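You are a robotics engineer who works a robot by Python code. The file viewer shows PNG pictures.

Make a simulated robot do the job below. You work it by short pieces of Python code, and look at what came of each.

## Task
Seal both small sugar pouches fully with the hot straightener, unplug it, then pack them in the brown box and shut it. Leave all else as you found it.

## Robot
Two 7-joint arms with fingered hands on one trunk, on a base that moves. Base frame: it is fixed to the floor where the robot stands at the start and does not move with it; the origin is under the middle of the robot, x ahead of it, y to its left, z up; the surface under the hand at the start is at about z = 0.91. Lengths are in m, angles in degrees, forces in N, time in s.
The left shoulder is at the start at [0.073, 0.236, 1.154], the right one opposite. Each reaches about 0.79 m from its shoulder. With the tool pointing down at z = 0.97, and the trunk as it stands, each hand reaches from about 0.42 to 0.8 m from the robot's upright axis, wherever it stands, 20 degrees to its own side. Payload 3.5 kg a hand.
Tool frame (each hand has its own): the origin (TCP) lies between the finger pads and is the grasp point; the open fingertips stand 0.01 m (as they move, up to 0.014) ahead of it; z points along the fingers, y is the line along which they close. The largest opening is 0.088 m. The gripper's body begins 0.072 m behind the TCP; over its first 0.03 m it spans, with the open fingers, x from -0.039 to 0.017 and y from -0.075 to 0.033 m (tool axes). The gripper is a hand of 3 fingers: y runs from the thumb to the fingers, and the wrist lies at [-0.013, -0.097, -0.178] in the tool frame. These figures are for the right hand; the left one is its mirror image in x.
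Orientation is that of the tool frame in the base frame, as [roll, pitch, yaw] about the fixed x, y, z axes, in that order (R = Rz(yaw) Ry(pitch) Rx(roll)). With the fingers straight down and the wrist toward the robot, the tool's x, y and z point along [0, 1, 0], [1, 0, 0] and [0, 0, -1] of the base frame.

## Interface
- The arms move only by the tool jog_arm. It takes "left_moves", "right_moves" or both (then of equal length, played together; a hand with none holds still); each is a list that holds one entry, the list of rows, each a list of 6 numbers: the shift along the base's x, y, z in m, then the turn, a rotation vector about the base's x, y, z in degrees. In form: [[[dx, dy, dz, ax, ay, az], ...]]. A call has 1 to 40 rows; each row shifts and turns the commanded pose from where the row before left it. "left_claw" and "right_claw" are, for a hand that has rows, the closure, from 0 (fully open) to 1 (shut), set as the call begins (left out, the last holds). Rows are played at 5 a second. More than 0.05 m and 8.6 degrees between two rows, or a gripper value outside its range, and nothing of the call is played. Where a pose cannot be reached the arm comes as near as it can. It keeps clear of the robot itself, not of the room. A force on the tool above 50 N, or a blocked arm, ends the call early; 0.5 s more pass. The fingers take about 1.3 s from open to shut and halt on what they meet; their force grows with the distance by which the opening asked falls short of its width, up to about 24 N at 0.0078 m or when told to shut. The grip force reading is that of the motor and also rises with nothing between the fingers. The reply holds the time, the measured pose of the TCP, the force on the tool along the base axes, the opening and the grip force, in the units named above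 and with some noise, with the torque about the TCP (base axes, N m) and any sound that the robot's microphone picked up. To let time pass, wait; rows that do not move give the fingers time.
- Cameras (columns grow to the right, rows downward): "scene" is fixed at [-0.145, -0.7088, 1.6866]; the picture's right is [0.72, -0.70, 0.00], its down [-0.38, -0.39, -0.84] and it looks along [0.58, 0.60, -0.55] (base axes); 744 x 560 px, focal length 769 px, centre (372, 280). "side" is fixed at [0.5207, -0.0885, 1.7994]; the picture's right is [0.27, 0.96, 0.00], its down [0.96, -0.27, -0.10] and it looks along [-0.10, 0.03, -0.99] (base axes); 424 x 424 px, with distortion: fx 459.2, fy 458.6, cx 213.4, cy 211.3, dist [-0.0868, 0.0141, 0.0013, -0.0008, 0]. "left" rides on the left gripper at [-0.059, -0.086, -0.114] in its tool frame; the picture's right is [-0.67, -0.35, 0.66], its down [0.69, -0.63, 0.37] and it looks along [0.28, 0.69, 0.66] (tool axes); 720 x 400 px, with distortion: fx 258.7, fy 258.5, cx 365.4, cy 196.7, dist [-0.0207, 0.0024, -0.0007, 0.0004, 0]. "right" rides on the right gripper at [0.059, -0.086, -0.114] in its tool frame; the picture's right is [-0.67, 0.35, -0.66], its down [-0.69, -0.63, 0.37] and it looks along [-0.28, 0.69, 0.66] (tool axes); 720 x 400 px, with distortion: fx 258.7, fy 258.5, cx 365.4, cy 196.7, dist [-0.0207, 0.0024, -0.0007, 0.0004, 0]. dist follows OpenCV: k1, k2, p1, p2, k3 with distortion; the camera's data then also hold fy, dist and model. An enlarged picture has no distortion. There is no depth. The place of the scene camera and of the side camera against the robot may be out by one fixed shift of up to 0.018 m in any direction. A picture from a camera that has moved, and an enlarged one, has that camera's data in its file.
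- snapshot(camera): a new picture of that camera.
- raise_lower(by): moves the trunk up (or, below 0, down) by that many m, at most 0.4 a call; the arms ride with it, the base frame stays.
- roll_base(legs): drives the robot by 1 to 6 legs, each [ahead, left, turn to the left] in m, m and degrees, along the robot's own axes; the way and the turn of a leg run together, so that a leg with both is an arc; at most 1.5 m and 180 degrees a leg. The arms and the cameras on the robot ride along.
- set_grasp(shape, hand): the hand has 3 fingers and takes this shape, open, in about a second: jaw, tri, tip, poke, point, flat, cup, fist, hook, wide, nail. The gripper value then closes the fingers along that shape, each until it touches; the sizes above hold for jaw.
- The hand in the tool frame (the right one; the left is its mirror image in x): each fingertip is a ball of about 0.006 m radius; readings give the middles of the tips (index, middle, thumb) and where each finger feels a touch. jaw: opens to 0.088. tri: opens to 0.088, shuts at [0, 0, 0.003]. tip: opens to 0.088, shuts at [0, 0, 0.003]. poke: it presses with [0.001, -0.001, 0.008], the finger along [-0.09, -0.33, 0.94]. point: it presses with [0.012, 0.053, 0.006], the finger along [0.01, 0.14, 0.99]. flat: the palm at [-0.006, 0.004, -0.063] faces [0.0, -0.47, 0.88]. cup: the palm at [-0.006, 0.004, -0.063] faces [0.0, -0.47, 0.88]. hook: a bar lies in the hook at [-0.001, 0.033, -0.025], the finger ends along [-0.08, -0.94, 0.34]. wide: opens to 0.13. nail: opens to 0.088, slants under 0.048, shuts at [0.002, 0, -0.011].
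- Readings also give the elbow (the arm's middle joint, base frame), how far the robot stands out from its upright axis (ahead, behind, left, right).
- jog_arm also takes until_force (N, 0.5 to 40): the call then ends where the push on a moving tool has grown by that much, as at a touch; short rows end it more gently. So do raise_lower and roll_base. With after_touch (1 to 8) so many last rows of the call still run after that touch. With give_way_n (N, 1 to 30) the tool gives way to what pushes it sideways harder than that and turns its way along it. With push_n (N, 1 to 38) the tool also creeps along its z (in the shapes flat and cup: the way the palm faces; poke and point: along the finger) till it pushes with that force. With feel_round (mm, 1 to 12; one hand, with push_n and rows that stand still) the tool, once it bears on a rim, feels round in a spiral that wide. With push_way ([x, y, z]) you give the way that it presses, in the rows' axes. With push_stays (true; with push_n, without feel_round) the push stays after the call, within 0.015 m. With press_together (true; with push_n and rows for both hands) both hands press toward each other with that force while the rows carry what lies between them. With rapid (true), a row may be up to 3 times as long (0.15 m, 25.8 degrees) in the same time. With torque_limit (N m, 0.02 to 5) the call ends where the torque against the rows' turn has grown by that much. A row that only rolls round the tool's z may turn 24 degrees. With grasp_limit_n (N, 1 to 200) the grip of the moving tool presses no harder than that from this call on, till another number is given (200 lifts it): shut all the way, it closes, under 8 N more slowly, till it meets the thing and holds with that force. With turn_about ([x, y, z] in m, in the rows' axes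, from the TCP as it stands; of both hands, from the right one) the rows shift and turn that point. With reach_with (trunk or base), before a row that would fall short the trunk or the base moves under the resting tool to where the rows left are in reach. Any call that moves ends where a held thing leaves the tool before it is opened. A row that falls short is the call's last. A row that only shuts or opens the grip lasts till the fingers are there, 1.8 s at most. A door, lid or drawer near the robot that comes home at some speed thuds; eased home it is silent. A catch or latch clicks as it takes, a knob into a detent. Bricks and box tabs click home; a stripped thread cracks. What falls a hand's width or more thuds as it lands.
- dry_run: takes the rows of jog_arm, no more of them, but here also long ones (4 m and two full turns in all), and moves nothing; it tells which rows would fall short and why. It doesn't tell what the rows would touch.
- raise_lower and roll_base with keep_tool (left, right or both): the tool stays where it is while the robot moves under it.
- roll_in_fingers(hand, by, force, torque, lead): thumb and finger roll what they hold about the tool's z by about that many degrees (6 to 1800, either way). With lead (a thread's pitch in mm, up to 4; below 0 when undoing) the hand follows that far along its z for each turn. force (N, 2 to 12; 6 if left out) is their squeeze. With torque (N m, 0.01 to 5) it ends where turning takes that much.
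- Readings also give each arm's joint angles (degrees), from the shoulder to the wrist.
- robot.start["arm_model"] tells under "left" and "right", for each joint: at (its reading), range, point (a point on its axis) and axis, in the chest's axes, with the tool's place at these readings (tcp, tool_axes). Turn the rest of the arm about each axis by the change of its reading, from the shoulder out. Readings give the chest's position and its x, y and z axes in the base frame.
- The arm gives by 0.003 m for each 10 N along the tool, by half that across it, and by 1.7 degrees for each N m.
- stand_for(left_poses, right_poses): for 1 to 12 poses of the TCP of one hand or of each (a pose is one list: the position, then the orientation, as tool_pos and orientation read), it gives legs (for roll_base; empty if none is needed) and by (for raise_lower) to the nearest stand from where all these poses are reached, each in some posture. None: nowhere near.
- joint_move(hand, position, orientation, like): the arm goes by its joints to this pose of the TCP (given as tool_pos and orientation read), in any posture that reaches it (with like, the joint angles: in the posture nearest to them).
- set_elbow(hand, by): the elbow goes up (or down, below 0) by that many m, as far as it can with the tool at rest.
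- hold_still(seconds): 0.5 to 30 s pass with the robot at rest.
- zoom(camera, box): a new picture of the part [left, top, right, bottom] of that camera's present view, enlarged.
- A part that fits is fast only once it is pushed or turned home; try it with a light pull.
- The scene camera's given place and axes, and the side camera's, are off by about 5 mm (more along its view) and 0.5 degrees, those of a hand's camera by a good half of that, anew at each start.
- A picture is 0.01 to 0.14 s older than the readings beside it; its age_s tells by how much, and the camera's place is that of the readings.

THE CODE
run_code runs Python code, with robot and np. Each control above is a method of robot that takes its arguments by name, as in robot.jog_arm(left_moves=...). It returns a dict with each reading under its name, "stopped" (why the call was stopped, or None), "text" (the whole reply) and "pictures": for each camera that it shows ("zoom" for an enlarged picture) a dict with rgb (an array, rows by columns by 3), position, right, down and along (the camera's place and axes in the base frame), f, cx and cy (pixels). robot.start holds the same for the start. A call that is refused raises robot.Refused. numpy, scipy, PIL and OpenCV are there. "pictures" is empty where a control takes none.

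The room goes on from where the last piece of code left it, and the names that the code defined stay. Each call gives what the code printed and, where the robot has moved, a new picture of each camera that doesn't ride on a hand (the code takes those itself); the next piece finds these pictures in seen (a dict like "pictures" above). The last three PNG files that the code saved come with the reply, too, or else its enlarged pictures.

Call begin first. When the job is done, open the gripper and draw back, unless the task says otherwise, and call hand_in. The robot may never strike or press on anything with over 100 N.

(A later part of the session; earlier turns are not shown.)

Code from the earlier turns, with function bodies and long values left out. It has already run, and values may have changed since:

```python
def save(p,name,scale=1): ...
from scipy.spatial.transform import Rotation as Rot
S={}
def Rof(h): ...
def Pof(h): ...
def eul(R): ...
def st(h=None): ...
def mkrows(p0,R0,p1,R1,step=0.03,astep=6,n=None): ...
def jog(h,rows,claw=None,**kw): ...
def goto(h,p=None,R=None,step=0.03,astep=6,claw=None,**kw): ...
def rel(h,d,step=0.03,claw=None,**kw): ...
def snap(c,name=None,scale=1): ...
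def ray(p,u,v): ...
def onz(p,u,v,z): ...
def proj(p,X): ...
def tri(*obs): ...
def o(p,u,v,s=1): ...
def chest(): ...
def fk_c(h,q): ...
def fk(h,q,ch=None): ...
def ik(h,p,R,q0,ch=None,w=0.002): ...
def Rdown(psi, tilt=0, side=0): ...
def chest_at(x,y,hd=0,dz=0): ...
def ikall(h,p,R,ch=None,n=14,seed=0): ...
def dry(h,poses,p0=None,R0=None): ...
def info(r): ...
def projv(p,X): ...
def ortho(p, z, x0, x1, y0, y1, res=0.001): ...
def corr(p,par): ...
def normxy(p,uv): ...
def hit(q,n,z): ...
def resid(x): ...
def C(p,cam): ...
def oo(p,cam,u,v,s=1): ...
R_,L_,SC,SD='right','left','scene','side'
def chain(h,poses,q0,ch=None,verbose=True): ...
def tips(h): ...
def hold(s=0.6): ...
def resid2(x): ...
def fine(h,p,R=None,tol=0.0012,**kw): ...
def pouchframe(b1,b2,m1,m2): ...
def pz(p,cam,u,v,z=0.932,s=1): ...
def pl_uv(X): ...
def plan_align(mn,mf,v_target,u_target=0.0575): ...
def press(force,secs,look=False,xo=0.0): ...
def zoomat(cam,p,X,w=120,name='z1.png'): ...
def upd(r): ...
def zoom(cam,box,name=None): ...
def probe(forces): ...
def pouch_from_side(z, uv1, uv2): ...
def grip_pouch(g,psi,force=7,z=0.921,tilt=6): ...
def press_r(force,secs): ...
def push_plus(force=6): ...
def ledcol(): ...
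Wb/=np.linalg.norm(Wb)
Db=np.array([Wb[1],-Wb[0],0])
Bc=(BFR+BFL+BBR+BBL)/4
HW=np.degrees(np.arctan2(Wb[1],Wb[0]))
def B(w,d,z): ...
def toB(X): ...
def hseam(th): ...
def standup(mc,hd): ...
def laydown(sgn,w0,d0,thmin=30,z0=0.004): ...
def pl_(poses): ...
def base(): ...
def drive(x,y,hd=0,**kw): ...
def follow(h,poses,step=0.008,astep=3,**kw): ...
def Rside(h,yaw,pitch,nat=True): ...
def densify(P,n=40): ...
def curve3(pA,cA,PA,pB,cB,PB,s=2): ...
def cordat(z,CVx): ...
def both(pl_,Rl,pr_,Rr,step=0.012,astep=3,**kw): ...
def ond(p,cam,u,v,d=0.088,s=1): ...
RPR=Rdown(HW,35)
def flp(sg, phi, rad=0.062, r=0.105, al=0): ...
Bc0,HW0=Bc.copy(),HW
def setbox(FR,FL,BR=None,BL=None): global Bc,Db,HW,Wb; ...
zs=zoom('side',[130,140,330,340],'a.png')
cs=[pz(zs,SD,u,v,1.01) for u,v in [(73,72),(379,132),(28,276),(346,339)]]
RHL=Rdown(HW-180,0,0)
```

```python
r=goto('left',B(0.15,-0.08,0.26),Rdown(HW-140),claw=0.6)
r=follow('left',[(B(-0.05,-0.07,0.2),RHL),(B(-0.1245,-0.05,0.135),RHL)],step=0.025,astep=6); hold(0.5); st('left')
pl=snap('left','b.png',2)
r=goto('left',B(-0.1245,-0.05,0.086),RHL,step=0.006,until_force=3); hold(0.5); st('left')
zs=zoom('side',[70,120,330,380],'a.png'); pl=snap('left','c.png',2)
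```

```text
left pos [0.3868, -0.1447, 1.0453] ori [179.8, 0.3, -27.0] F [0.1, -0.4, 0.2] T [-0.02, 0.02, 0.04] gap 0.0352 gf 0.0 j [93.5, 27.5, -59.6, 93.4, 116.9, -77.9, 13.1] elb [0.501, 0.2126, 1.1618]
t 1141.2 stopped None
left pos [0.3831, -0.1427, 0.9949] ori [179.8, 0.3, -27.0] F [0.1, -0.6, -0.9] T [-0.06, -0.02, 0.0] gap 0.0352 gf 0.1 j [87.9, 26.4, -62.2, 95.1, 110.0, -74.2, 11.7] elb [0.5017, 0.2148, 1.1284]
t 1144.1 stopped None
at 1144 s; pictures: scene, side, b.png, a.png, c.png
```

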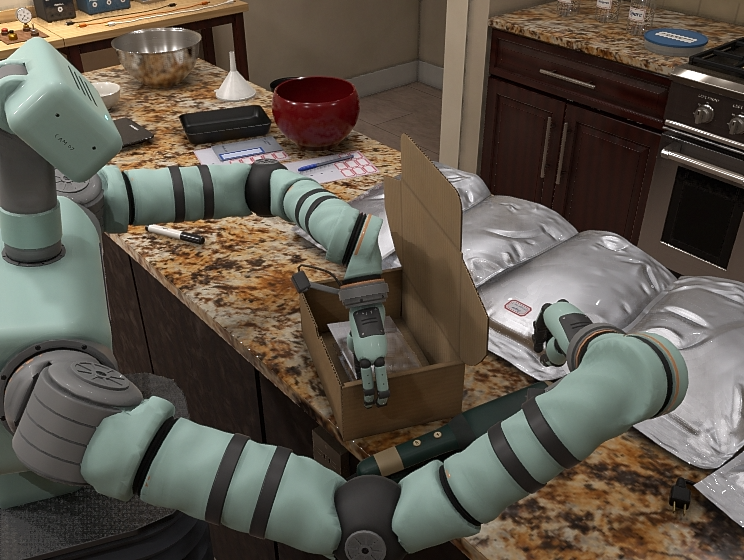

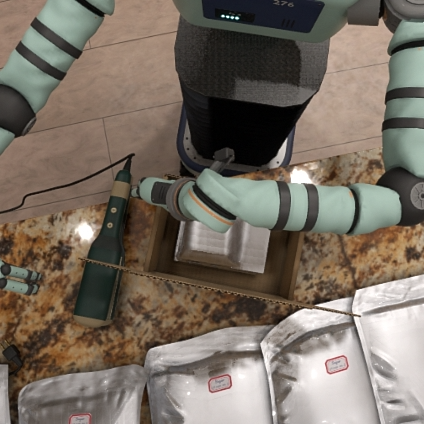

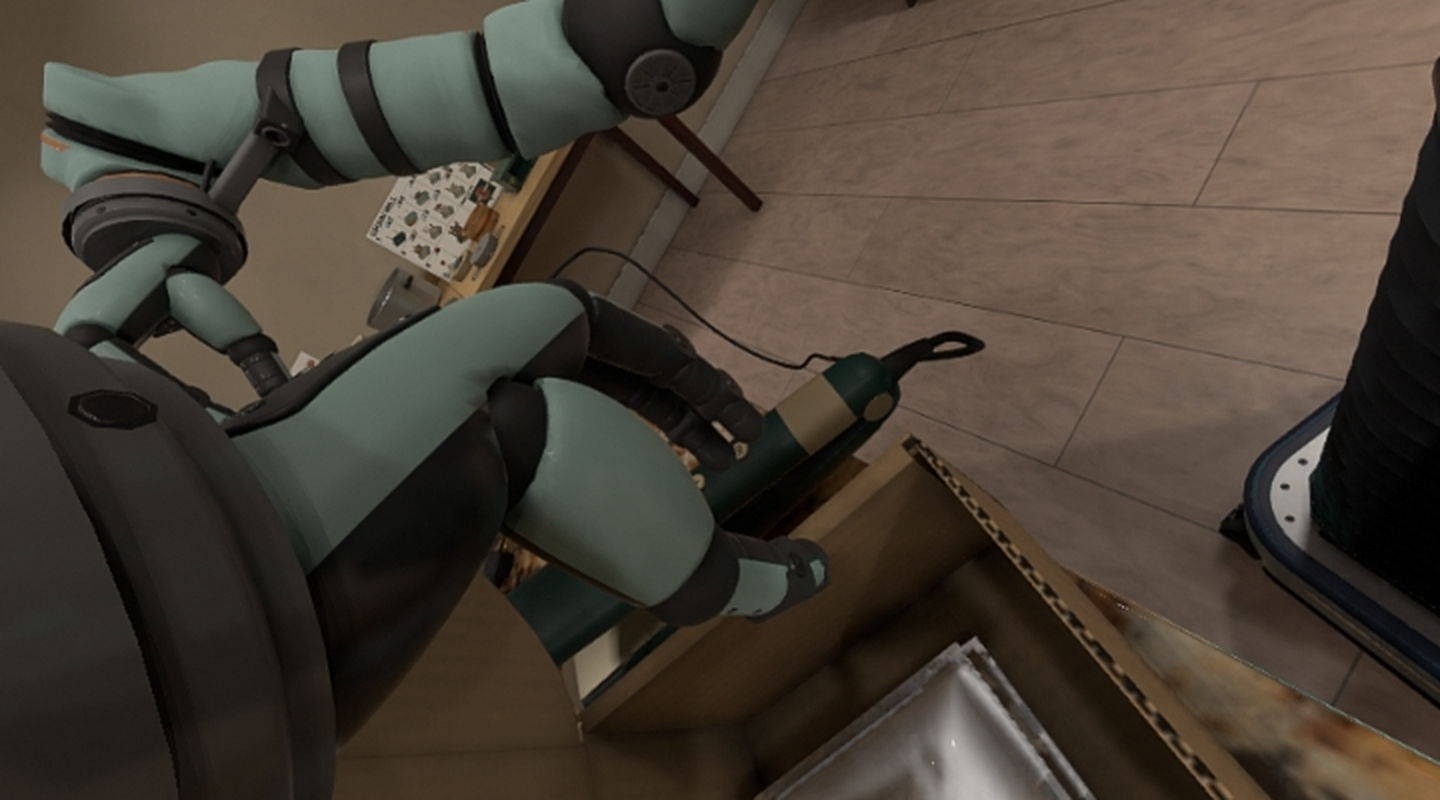

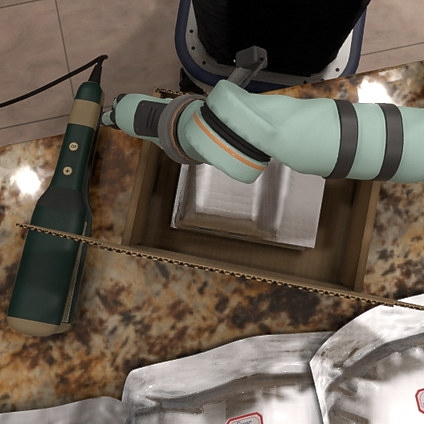

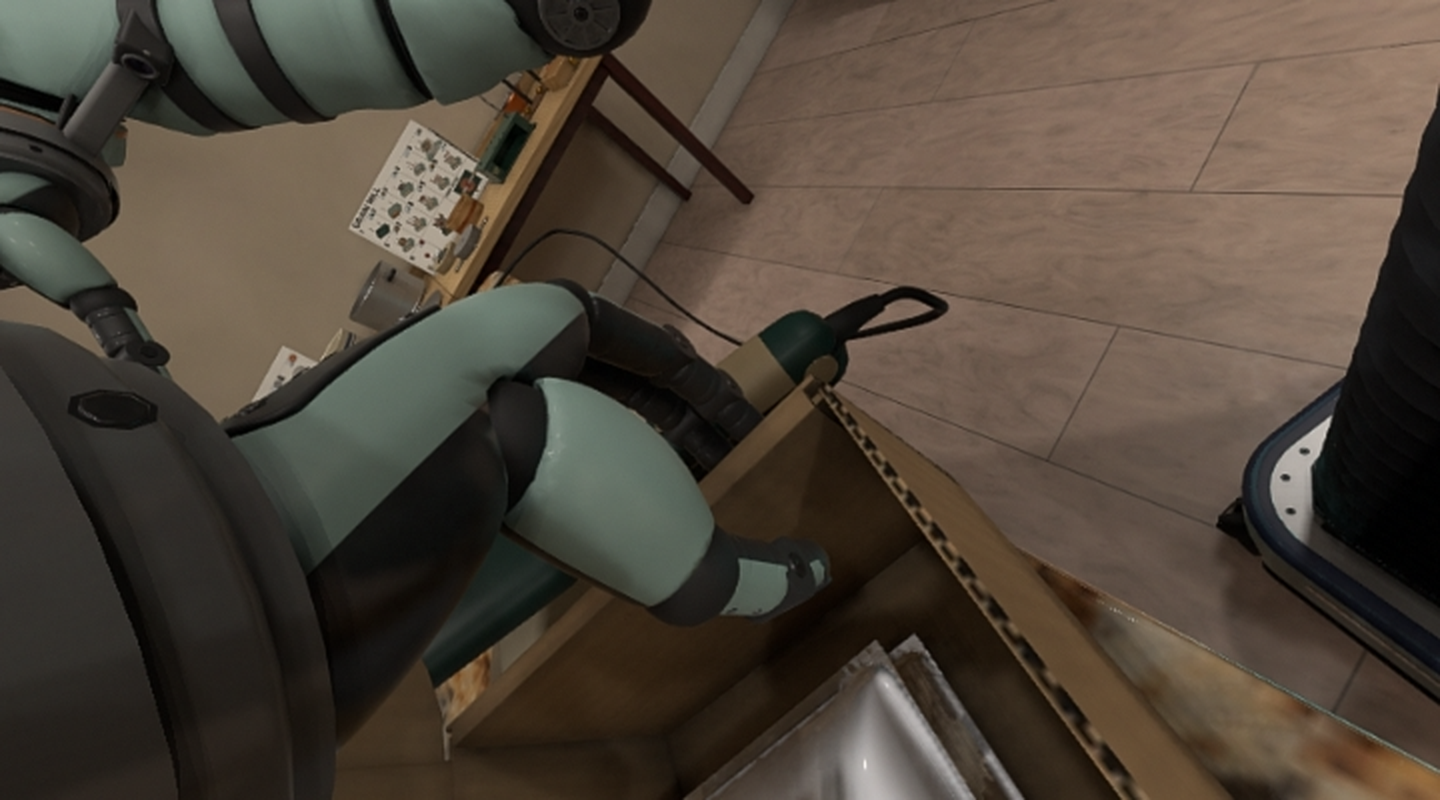

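```python
r=jog('left',[[0]*6]*5,claw=1.0,grasp_limit_n=18); st('left')
p0=Pof('left'); R0_=Rof('left')
r=goto('left',p0+Db*0.017,Rot.from_euler('z',3.5,degrees=True).as_matrix()@R0_,step=0.003); hold(0.5); st('left')
r=rel('left',[0,0,-0.006],step=0.001,until_force=9); hold(0.6); st('left')
zs=zoom('side',[130,140,330,340],'a.png'); zc=zoom('scene',[290,230,510,460],'c.png')
```

```text
left pos [0.3833, -0.1443, 0.9945] ori [179.8, 0.3, -27.1] F [0.7, -0.3, -0.6] T [-0.03, -0.01, -0.05] gap 0.004 gf 17.9 j [87.9, 26.4, -62.1, 95.2, 110.0, -74.1, 11.7] elb [0.5017, 0.2148, 1.1284]
t 1146.3 stopped None
left pos [0.3999, -0.1513, 0.9954] ori [179.7, 0.1, -23.3] F [0.2, -0.1, -0.5] T [-0.03, -0.03, -0.06] gap 0.0042 gf 18.2 j [88.4, 26.3, -62.3, 92.9, 108.5, -73.4, 13.3] elb [0.5032, 0.2173, 1.1321]
t 1149.0 stopped None
left pos [0.4004, -0.1511, 0.9922] ori [179.6, 0.1, -23.2] F [-0.5, 1.3, 8.6] T [-0.01, -0.03, -0.03] gap 0.0044 gf 17.7 j [88.2, 26.1, -62.4, 92.5, 108.2, -73.2, 13.1] elb [0.4997, 0.2171, 1.131]
t 1151.1 stopped None
at 1151 s; pictures: scene, side, a.png, c.png
```

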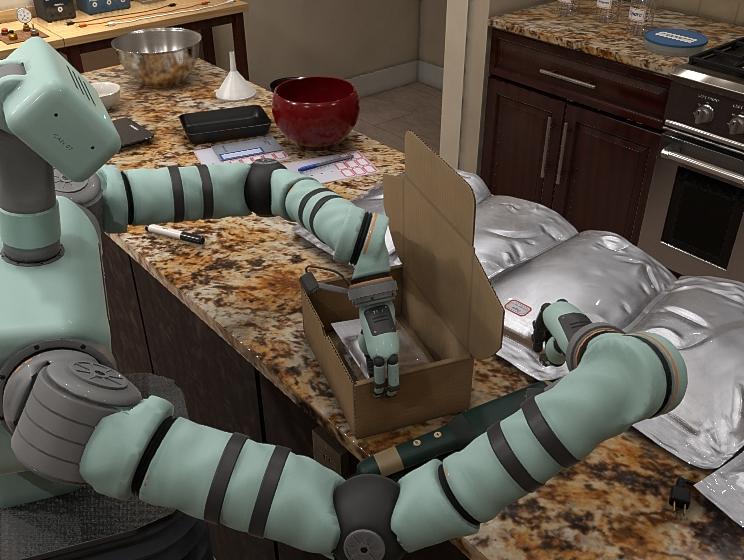

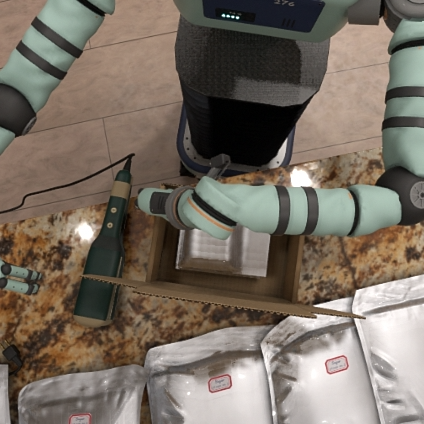

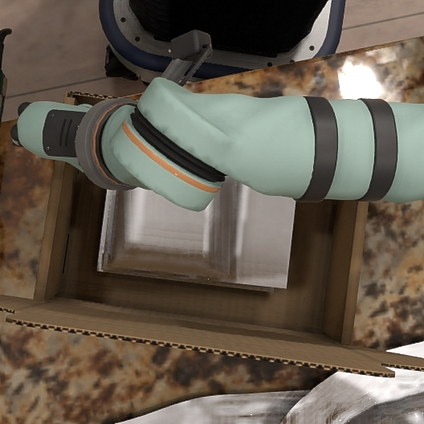

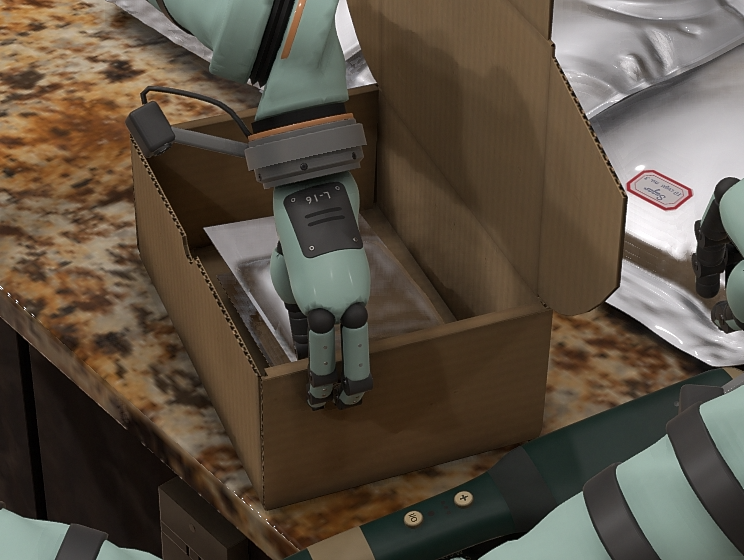

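```python
cs=[pz(zs,SD,u,v,1.01) for u,v in [(67,93),(33,300),(353,346)]]
v=cs[2]-cs[1]; v/=np.linalg.norm(v); setbox(cs[0],cs[0]+v*0.258); print([np.round(toB(c),4) for c in cs], toB(Pof('left')))
RHL=Rdown(HW-180,0,20); pw=toB(Pof('left'))[0]
dry('left',[(B(pw,-0.057,0.088),RHL)])
r=rel('left',[0,0,0.003],step=0.002); r=jog('left',[[0]*6]*3,claw=0.72)
r=goto('left',B(pw,-0.057,0.088),RHL,step=0.005,astep=4); hold(0.4)
r=jog('left',[[0]*6]*4,claw=1.0,grasp_limit_n=24)
r=rel('left',[0,0,-0.007],step=0.001,until_force=11); hold(0.6); st('left')
zs=zoom('side',[70,120,330,380],'a.png'); zc=zoom('scene',[290,230,510,460],'c.png')
```

```text
width 0.258 HW 66.3 Bc [ 0.4975 -0.057   0.91  ] shift [ 0.005  -0.0002  0.    ]
[array([-0.129 , -0.0865,  0.1   ]), array([-0.1305,  0.0851,  0.1   ]), array([0.1309, 0.0851, 0.1   ])] [-0.1252 -0.0511  0.0822]
2 every row is in reach
left fingertips at the last pose, as now bent (base frame): [[0.388, -0.154, 0.991], [0.4, -0.159, 0.995], [0.398, -0.141, 0.993]]
Traceback (most recent call last):
  File "code169", line 6, in <module>
    r=goto('left',B(pw,-0.057,0.088),RHL,step=0.005,astep=4); hold(0.4)
                                                              ~~~~^^^^^
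  File "code18", line 4, in hold
    def hold(s=0.6): return upd(robot.hold_still(seconds=s))
                                ~~~~~~~~~~~~~~~~^^^^^^^^^^^
Refused: 0.4 is not a number from 0.5 to 30
at 1156 s; pictures: scene, side
```

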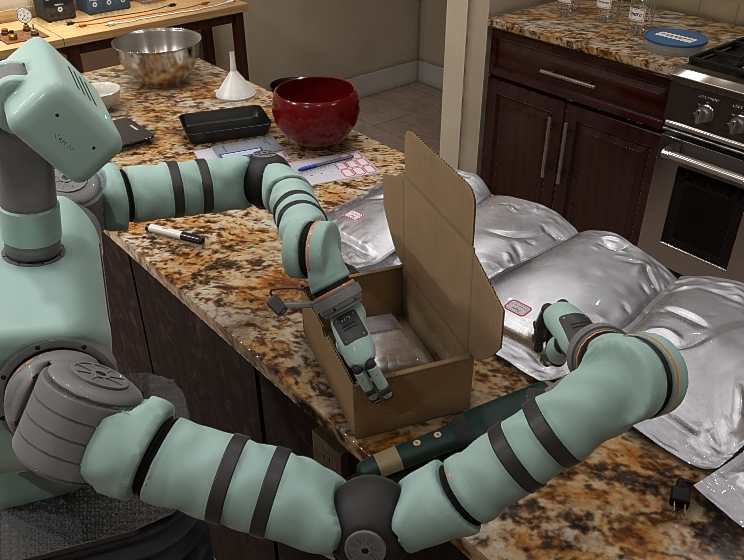

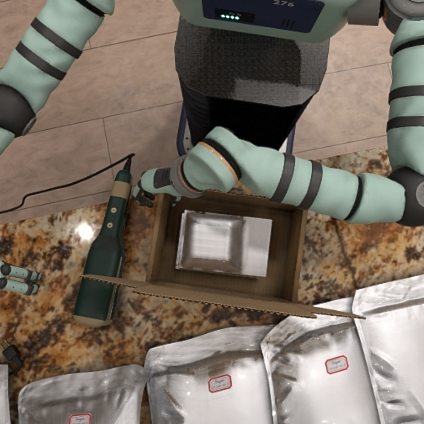

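```python
r=jog('left',[[0]*6]*4,claw=1.0,grasp_limit_n=24)
r=rel('left',[0,0,-0.007],step=0.001,until_force=11); hold(0.6); st('left')
RPR=Rdown(HW-8,35)
r=follow('right',[(B(-0.25,0.118,0.17),RPR),(flp(-1,-24,0.068,0.065),RPR)],step=0.015); hold(0.5)
def Fb(h): 
    F=np.array(S[h+'_wrist_force']); return np.round([F@Wb,F@Db,F[2]],1)
for f in (-10,5,20,35,50):
    r=follow('right',[(flp(-1,f,0.066,0.065),RPR)],step=0.005); hold(0.6); print(f,Fb('right'),Fb('left'))
zs=zoom('side',[70,120,330,380],'a.png'); pr=snap('right','b.png',2)
```

```text
STOPPED: stopped in row 7 (left hand): the force on the tool changed by as much as was asked; the commanded pose now lies on the row's line, as far along as the tool got
left pos [0.3941, -0.1483, 0.995] ori [180.0, -20.3, -23.8] F [-0.1, 0.1, 3.3] T [0.0, 0.01, -0.05] gap 0.0067 gf 24.1 j [89.5, 28.2, -66.5, 107.4, 83.4, -72.4, 24.8] elb [0.5034, 0.2222, 1.1394]
t 1160.5 stopped None
-10 [0.  0.9 0. ] [-1.1  0.7  3.3]
5 [0.1 0.6 0.4] [-0.8  0.6  3. ]
20 [-1.7  2.9  0.4] [ 0.2 -0.6  4.2]
35 [-1.9  2.2  0. ] [ 0.5 -0.9  4.6]
50 [-0.6  2.2 -0.2] [ 0.4 -0.9  4.4]
at 1173 s; pictures: scene, side, a.png, b.png
```

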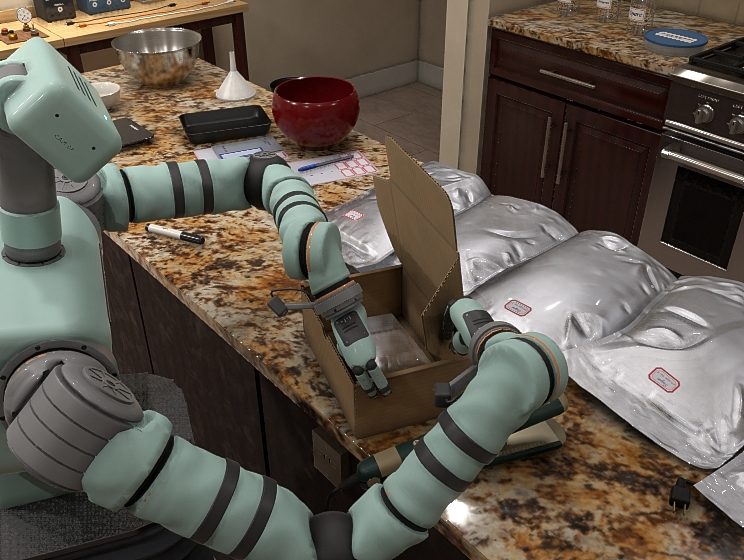

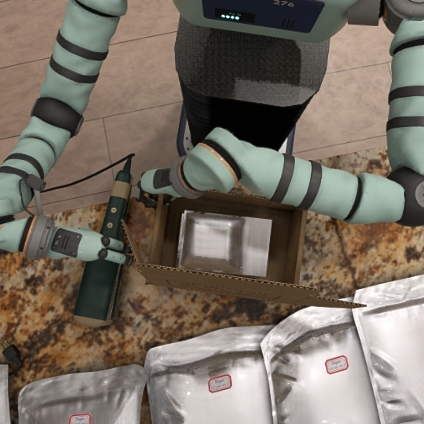

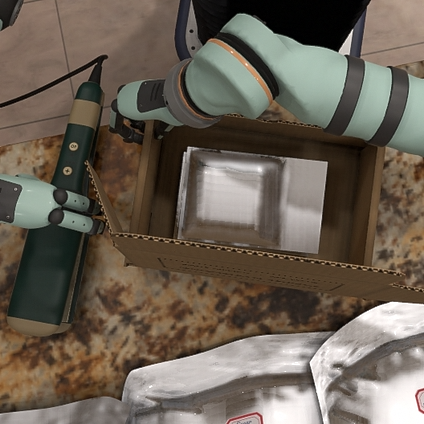

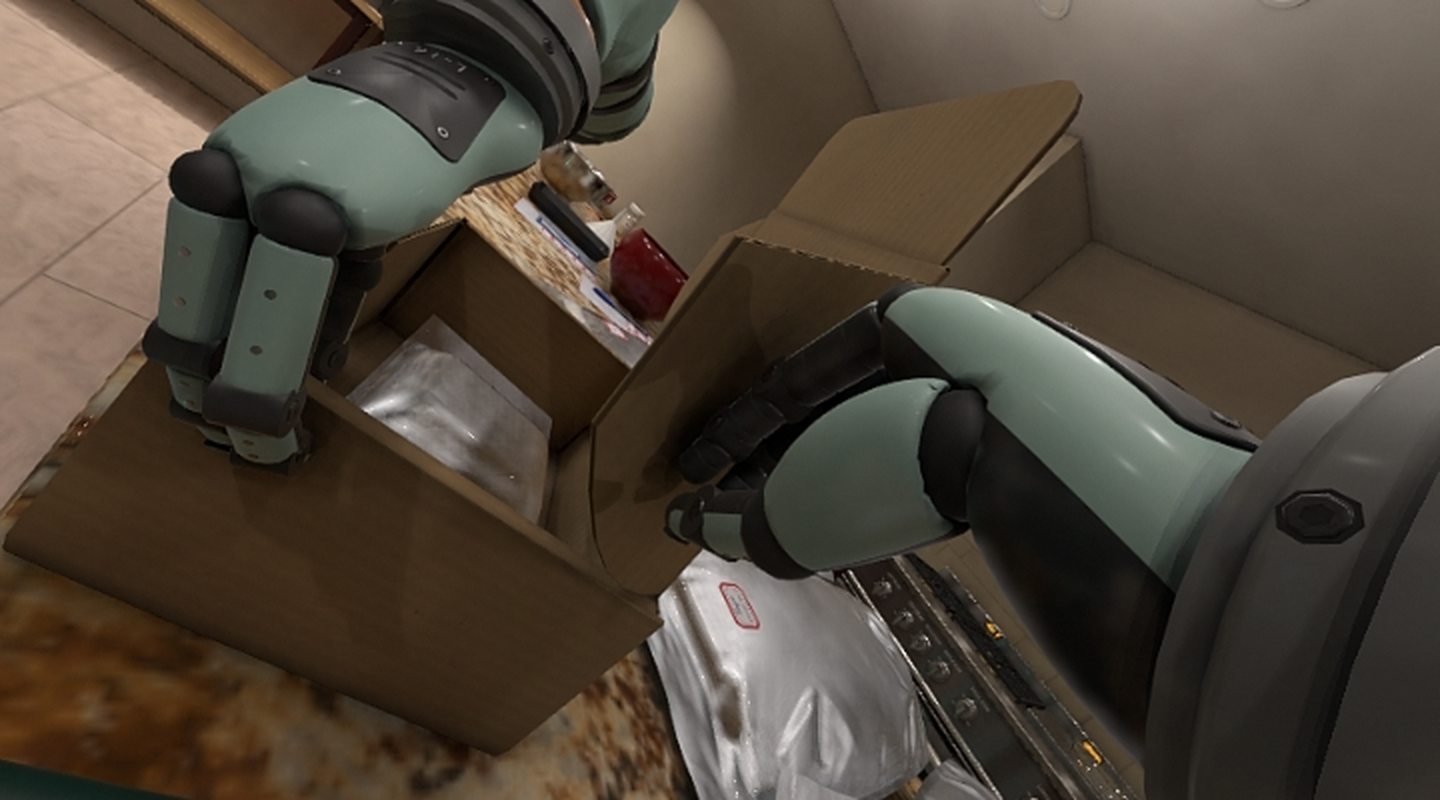

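```python
r=rel('left',[0,0,-0.002],step=0.001); hold(0.5)
for f in (65,80,92,104):
    r=follow('right',[(flp(-1,f,0.066,0.07,5),RPR)],step=0.005); hold(0.6); print(f,Fb('right'),Fb('left'))
zs=zoom('side',[70,120,330,380],'a.png')
r=follow('right',[(flp(-1,80,0.066,0.07,5),RPR),(B(-0.19,0.03,0.17),RPR)],step=0.006); hold(1.5)
zs=zoom('side',[70,120,330,380],'c.png'); pr=snap('right','b.png',2)
```

```text
65 [-2.   1.6  0.5] [ 1.1 -0.5  7.9]
80 [-2.4  0.4 -0.2] [ 0.7 -1.2  7.5]
92 [-1.5 -0.1 -1.5] [ 1.7 -1.5  8.3]
104 [-2.3  0.  -0.1] [-0.5  1.6  8.4]
at 1187 s; pictures: scene, side, a.png, c.png, b.png
```

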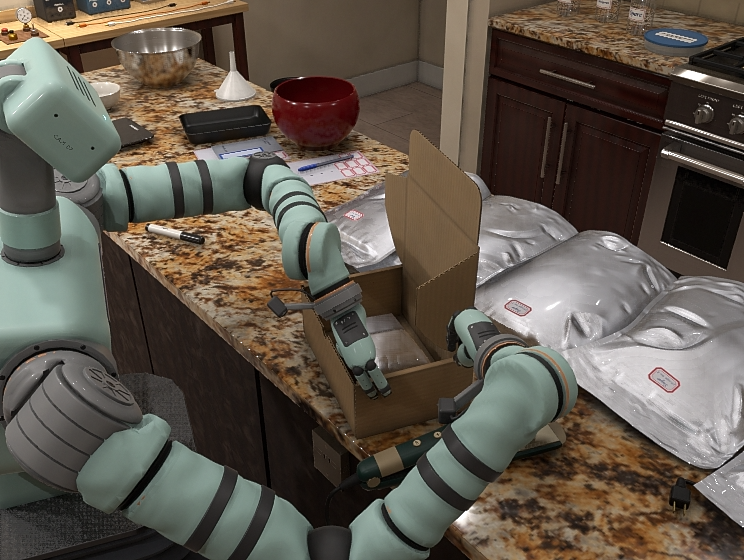

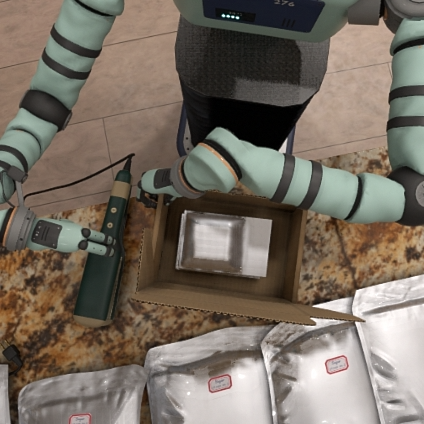

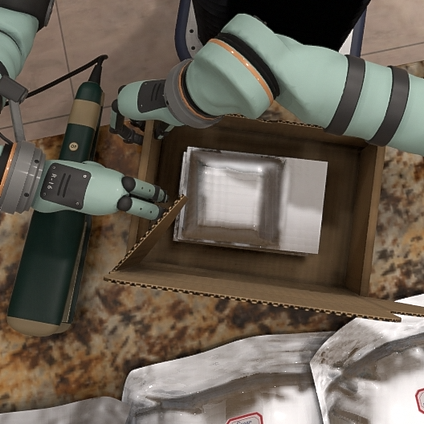

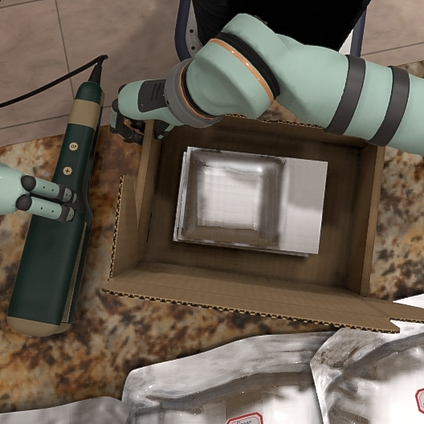

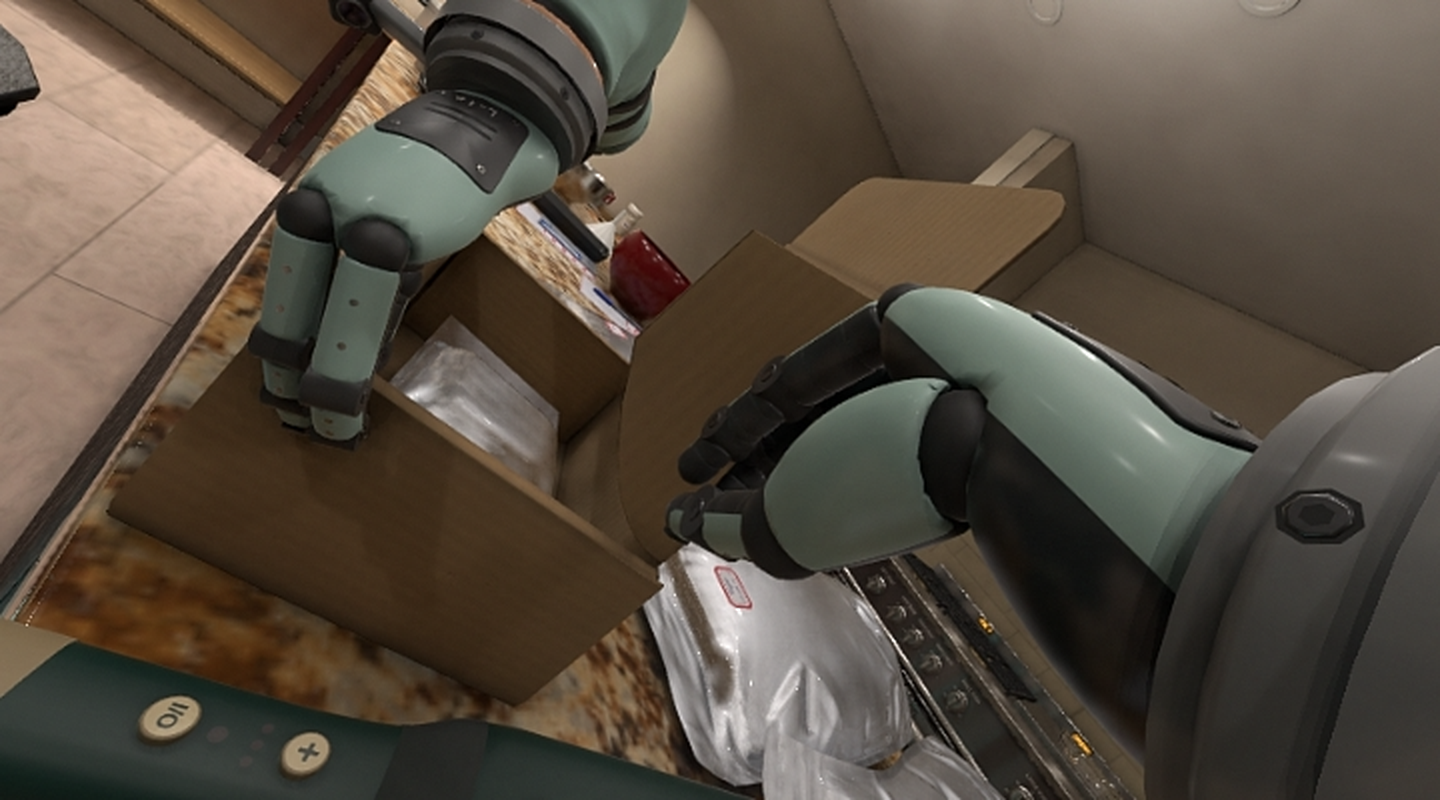

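```python
print('tip',np.round(toB(pz(zs,SD,122,176,1.14)),4),'crease top',np.round(toB(pz(zs,SD,112,277,1.175)),4))
X,e=tri(oo(zs,SD,122,176),oo(pr,R_,753,231,2)); print(np.round(toB(X),4),e)
zs2=zoom('side',[120,210,220,310],'a.png')
print('wall inner',np.round(toB(pz(zs,SD,153,141,1.01)),4))
```

```text
tip [-0.1265  0.0005  0.23  ] crease top [-0.1161  0.0867  0.265 ]
[-0.1263  0.0005  0.2313] [0.0001, 0.0001]
wall inner [-0.1198 -0.047   0.1   ]
at 1187 s; pictures: a.png
```

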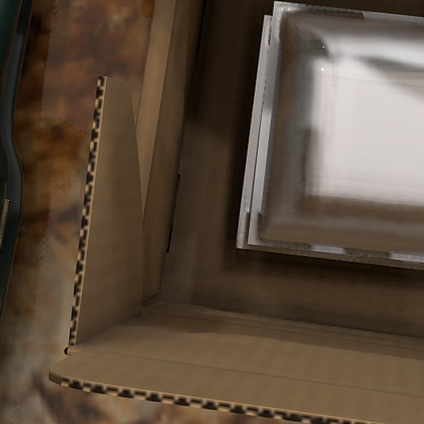

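```python
r=follow('right',[(flp(-1,80,0.066,0.07,5),RPR),(flp(-1,100,0.066,0.07,5),RPR),(flp(-1,113,0.066,0.07,5),RPR)],step=0.005); hold(0.6); print(Fb('right'),Fb('left'))
zs=zoom('side',[70,120,330,380],'a.png')
r=follow('right',[(flp(-1,100,0.066,0.07,5),RPR),(flp(-1,80,0.066,0.07,5),RPR),(B(-0.19,0.03,0.17),RPR)],step=0.006); hold(1.5)
zs2=zoom('side',[120,210,220,310],'c.png')
```

```text
[-0.7 -1.1  0.3] [-0.2 -0.8  5.8]
at 1198 s; pictures: scene, side, a.png, c.png
```

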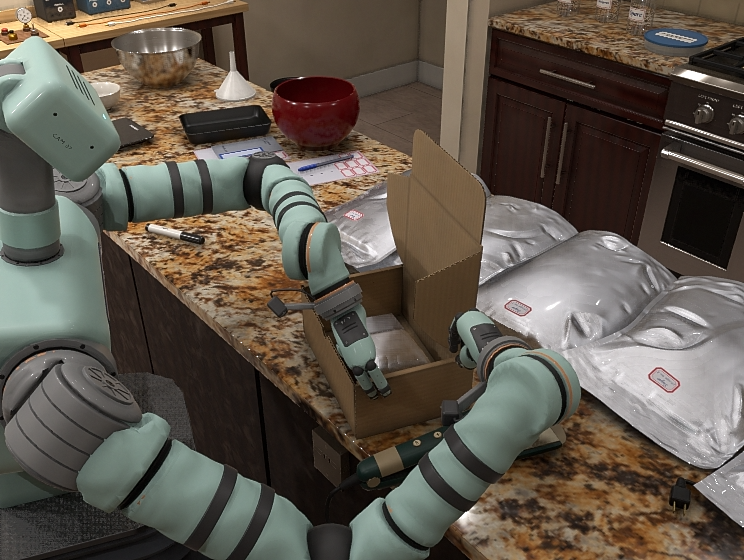

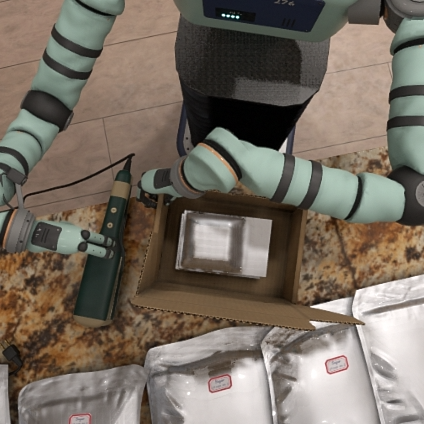

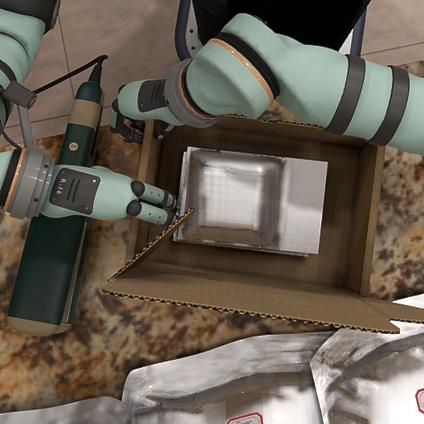

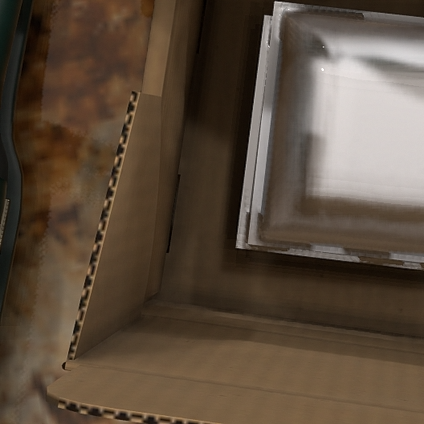

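```python
print('tip',np.round(toB(pz(zs2,SD,135,92,1.14)),4),'crease top',np.round(toB(pz(zs2,SD,69,365,1.175)),4))
r=rel('left',[0,0,0.004],step=0.002); r=jog('left',[[0]*6]*3,claw=0.6)
r=goto('left',B(-0.1245,-0.075,0.15),RHL,step=0.015)
RPL=Rdown(HW-180+8,35); RHR=Rdown(HW,0,-20)
pathL=[(B(0.0,-0.09,0.19),RHL),(B(0.20,-0.06,0.22),Rdown(HW-180+20,20)),(B(0.27,0.02,0.21),RPL),(B(0.26,0.122,0.175),RPL)]
dry('left',pathL+[(flp(1,f,0.066,0.068),RPL) for f in (-26,0,30,60,90,113)])
r=follow('left',pathL[:2],step=0.03,astep=6); r=goto('left',*pathL[2],claw=0.97); r=follow('left',pathL[3:],step=0.02); st('left')
pathR=[(B(-0.21,-0.04,0.2),Rdown(HW-10,20)),(B(-0.12,-0.09,0.2),RHR),(B(0.1245,-0.075,0.15),RHR),(B(0.1245,-0.057,0.088),RHR)]
dry('right',pathR)
```

```text
tip [-0.1149  0.0034  0.23  ] crease top [-0.1174  0.0936  0.265 ]
15 every row is in reach
left fingertips at the last pose, as now bent (base frame): [[0.55, -0.003, 1.088], [0.563, -0.007, 1.089], [0.565, 0.033, 1.062]]
left pos [0.7131, 0.1316, 1.0854] ori [145.2, 0.1, -15.9] F [-1.3, 0.2, 0.4] T [0.01, 0.0, -0.02] gap 0.0017 gf 0.1 j [66.2, 48.2, -8.9, 51.3, 152.6, -114.5, -29.5] elb [0.5086, 0.3745, 1.0909]
t 1209.3 stopped None
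8 every row is in reach
right fingertips at the last pose, as now bent (base frame): [[0.494, 0.087, 0.992], [0.507, 0.081, 0.998], [0.492, 0.071, 0.995]]
at 1209 s; pictures: scene, side
```

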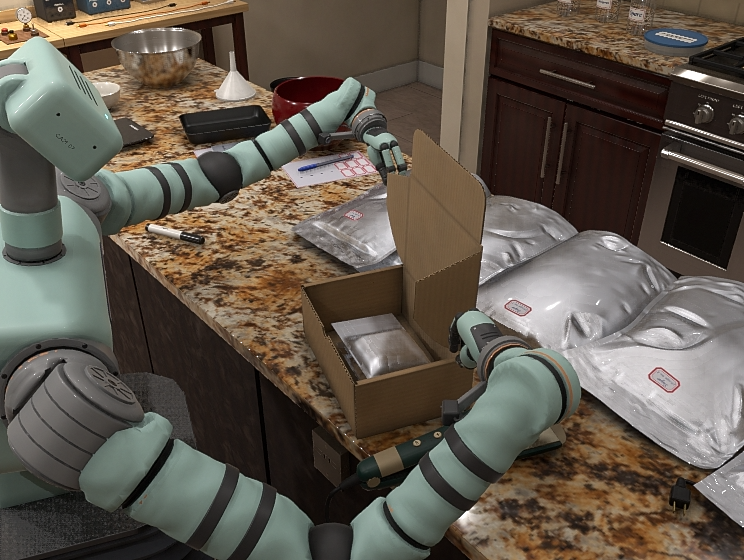

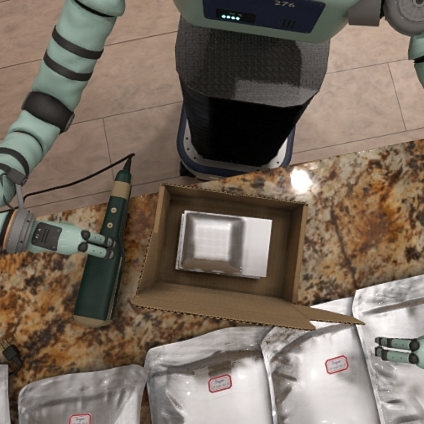

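```python
r=follow('right',pathR[:2],step=0.025,astep=6); r=goto('right',*pathR[2],step=0.025,claw=0.6)
r=goto('right',*pathR[3],step=0.006,until_force=3); hold(0.5); st('right')
pr=snap('right','b.png',2)
if not r['stopped']:
    r=jog('right',[[0]*6]*5,claw=1.0,grasp_limit_n=24)
    r=rel('right',[0,0,-0.006],step=0.001); hold(0.6); st('right')
zs=zoom('side',[130,120,390,380],'a.png')
```

```text
right pos [0.4957, 0.0793, 0.9978] ori [-179.9, 19.5, 156.5] F [-0.3, 0.6, 0.1] T [0.0, -0.01, -0.04] gap 0.0318 gf 0.0 j [70.8, 12.5, -44.2, 104.7, 82.5, -100.4, 19.3] elb [0.28, -0.2022, 1.0269]
t 1218.7 stopped None
right pos [0.496, 0.0804, 0.9965] ori [179.9, 19.8, 156.3] F [0.9, -0.5, 11.7] T [0.05, -0.02, -0.08] gap 0.0012 gf 24.1 j [70.4, 12.5, -44.3, 104.7, 81.9, -100.0, 18.9] elb [0.2771, -0.2009, 1.0272]
t 1222.6 stopped None
at 1223 s; pictures: scene, side, b.png, a.png
```

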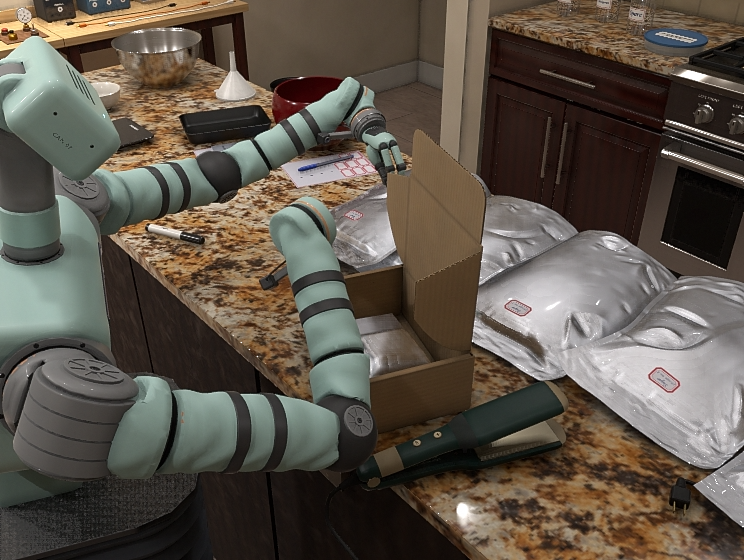

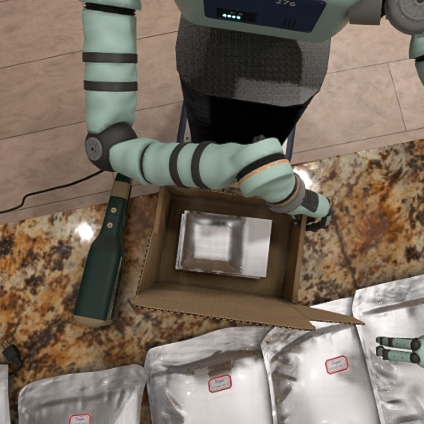

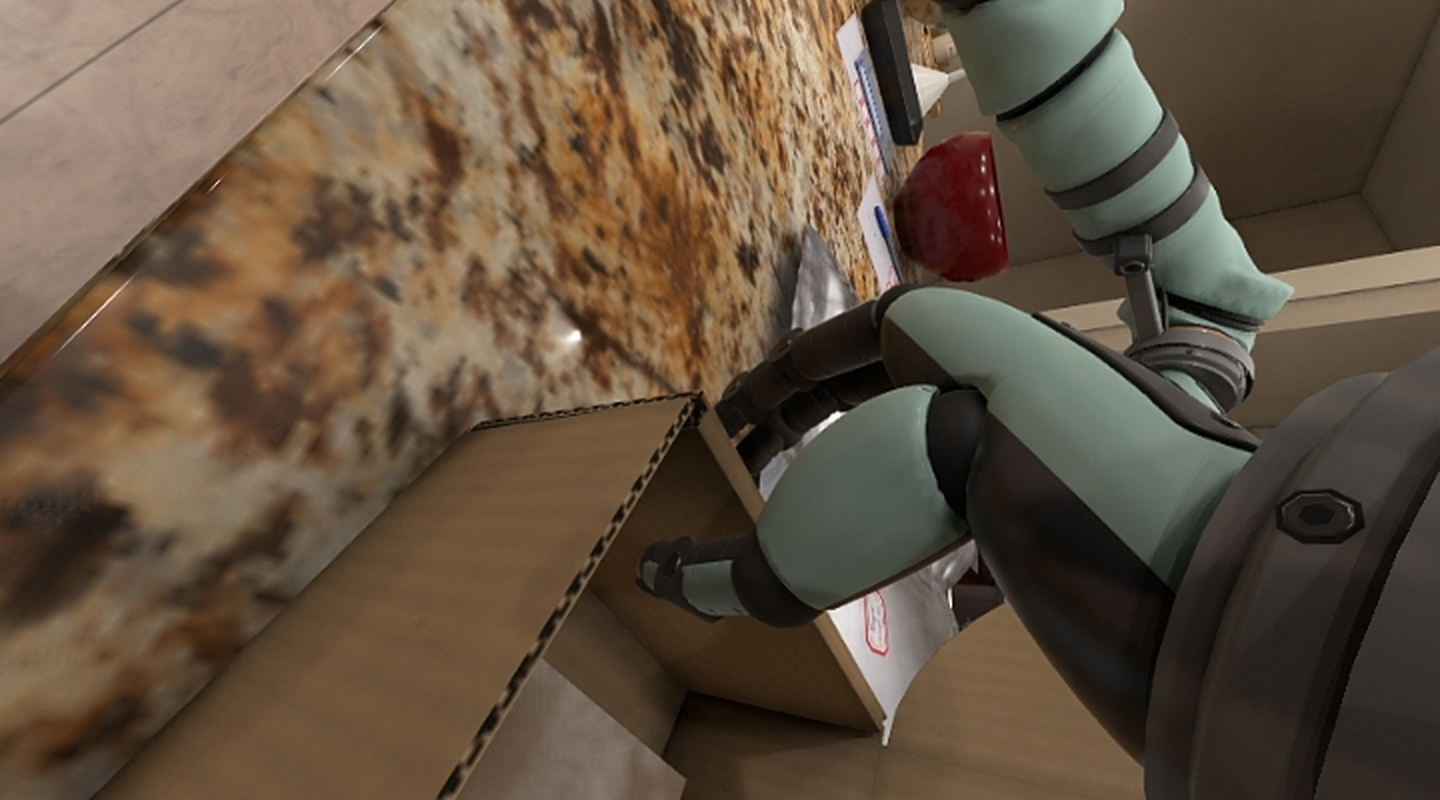

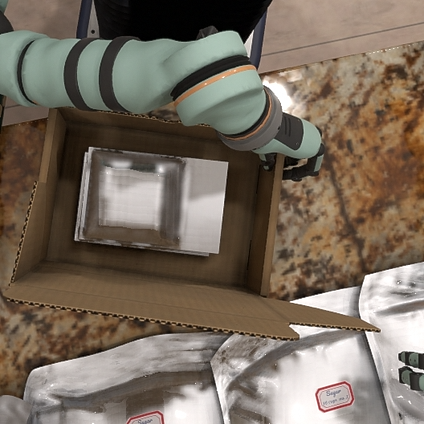

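```python
r=follow('left',[(flp(1,-28,0.068,0.065),RPL)],step=0.012); hold(0.5)
for f in (-5,15,35,50):
    r=follow('left',[(flp(1,f,0.066,0.065),RPL)],step=0.005); print(f,Fb('left'),Fb('right'))
for f in (65,80,92,102,111):
    r=follow('left',[(flp(1,f,0.066,0.07,5),RPL)],step=0.005); print(f,Fb('left'),Fb('right'))
hold(0.8); zs=zoom('side',[130,120,390,380],'a.png')
r=follow('left',[(flp(1,100,0.066,0.07,5),RPL),(flp(1,80,0.066,0.07,5),RPL),(B(0.19,0.03,0.17),RPL)],step=0.006); hold(1.5)
zs2=zoom('side',[250,240,350,340],'c.png'); pl=snap('left','b.png',2)
```

```text
-5 [-0.1  0.9 -0.6] [-0.5  2.4 11. ]
15 [ 0.1  2.7 -0.8] [-0.5  0.1 11. ]
35 [ 1.1  2.5 -0.9] [-0.8 -0.3 11.1]
50 [1.5 2.2 0.7] [-1.  -0.7 11. ]
65 [ 1.8  1.1 -1.1] [-0.9  0.4 10.9]
80 [ 2.6  0.8 -0.2] [-2.7  0.5 12.4]
92 [ 2.8  0.9 -0.8] [-1.7  1.7 10.9]
102 [ 1.6 -0.4  0.7] [-0.5  1.5 11. ]
111 [ 2.5 -1.   0.6] [-0.3  0.5 11.5]
at 1244 s; pictures: scene, side, a.png, c.png, b.png
```

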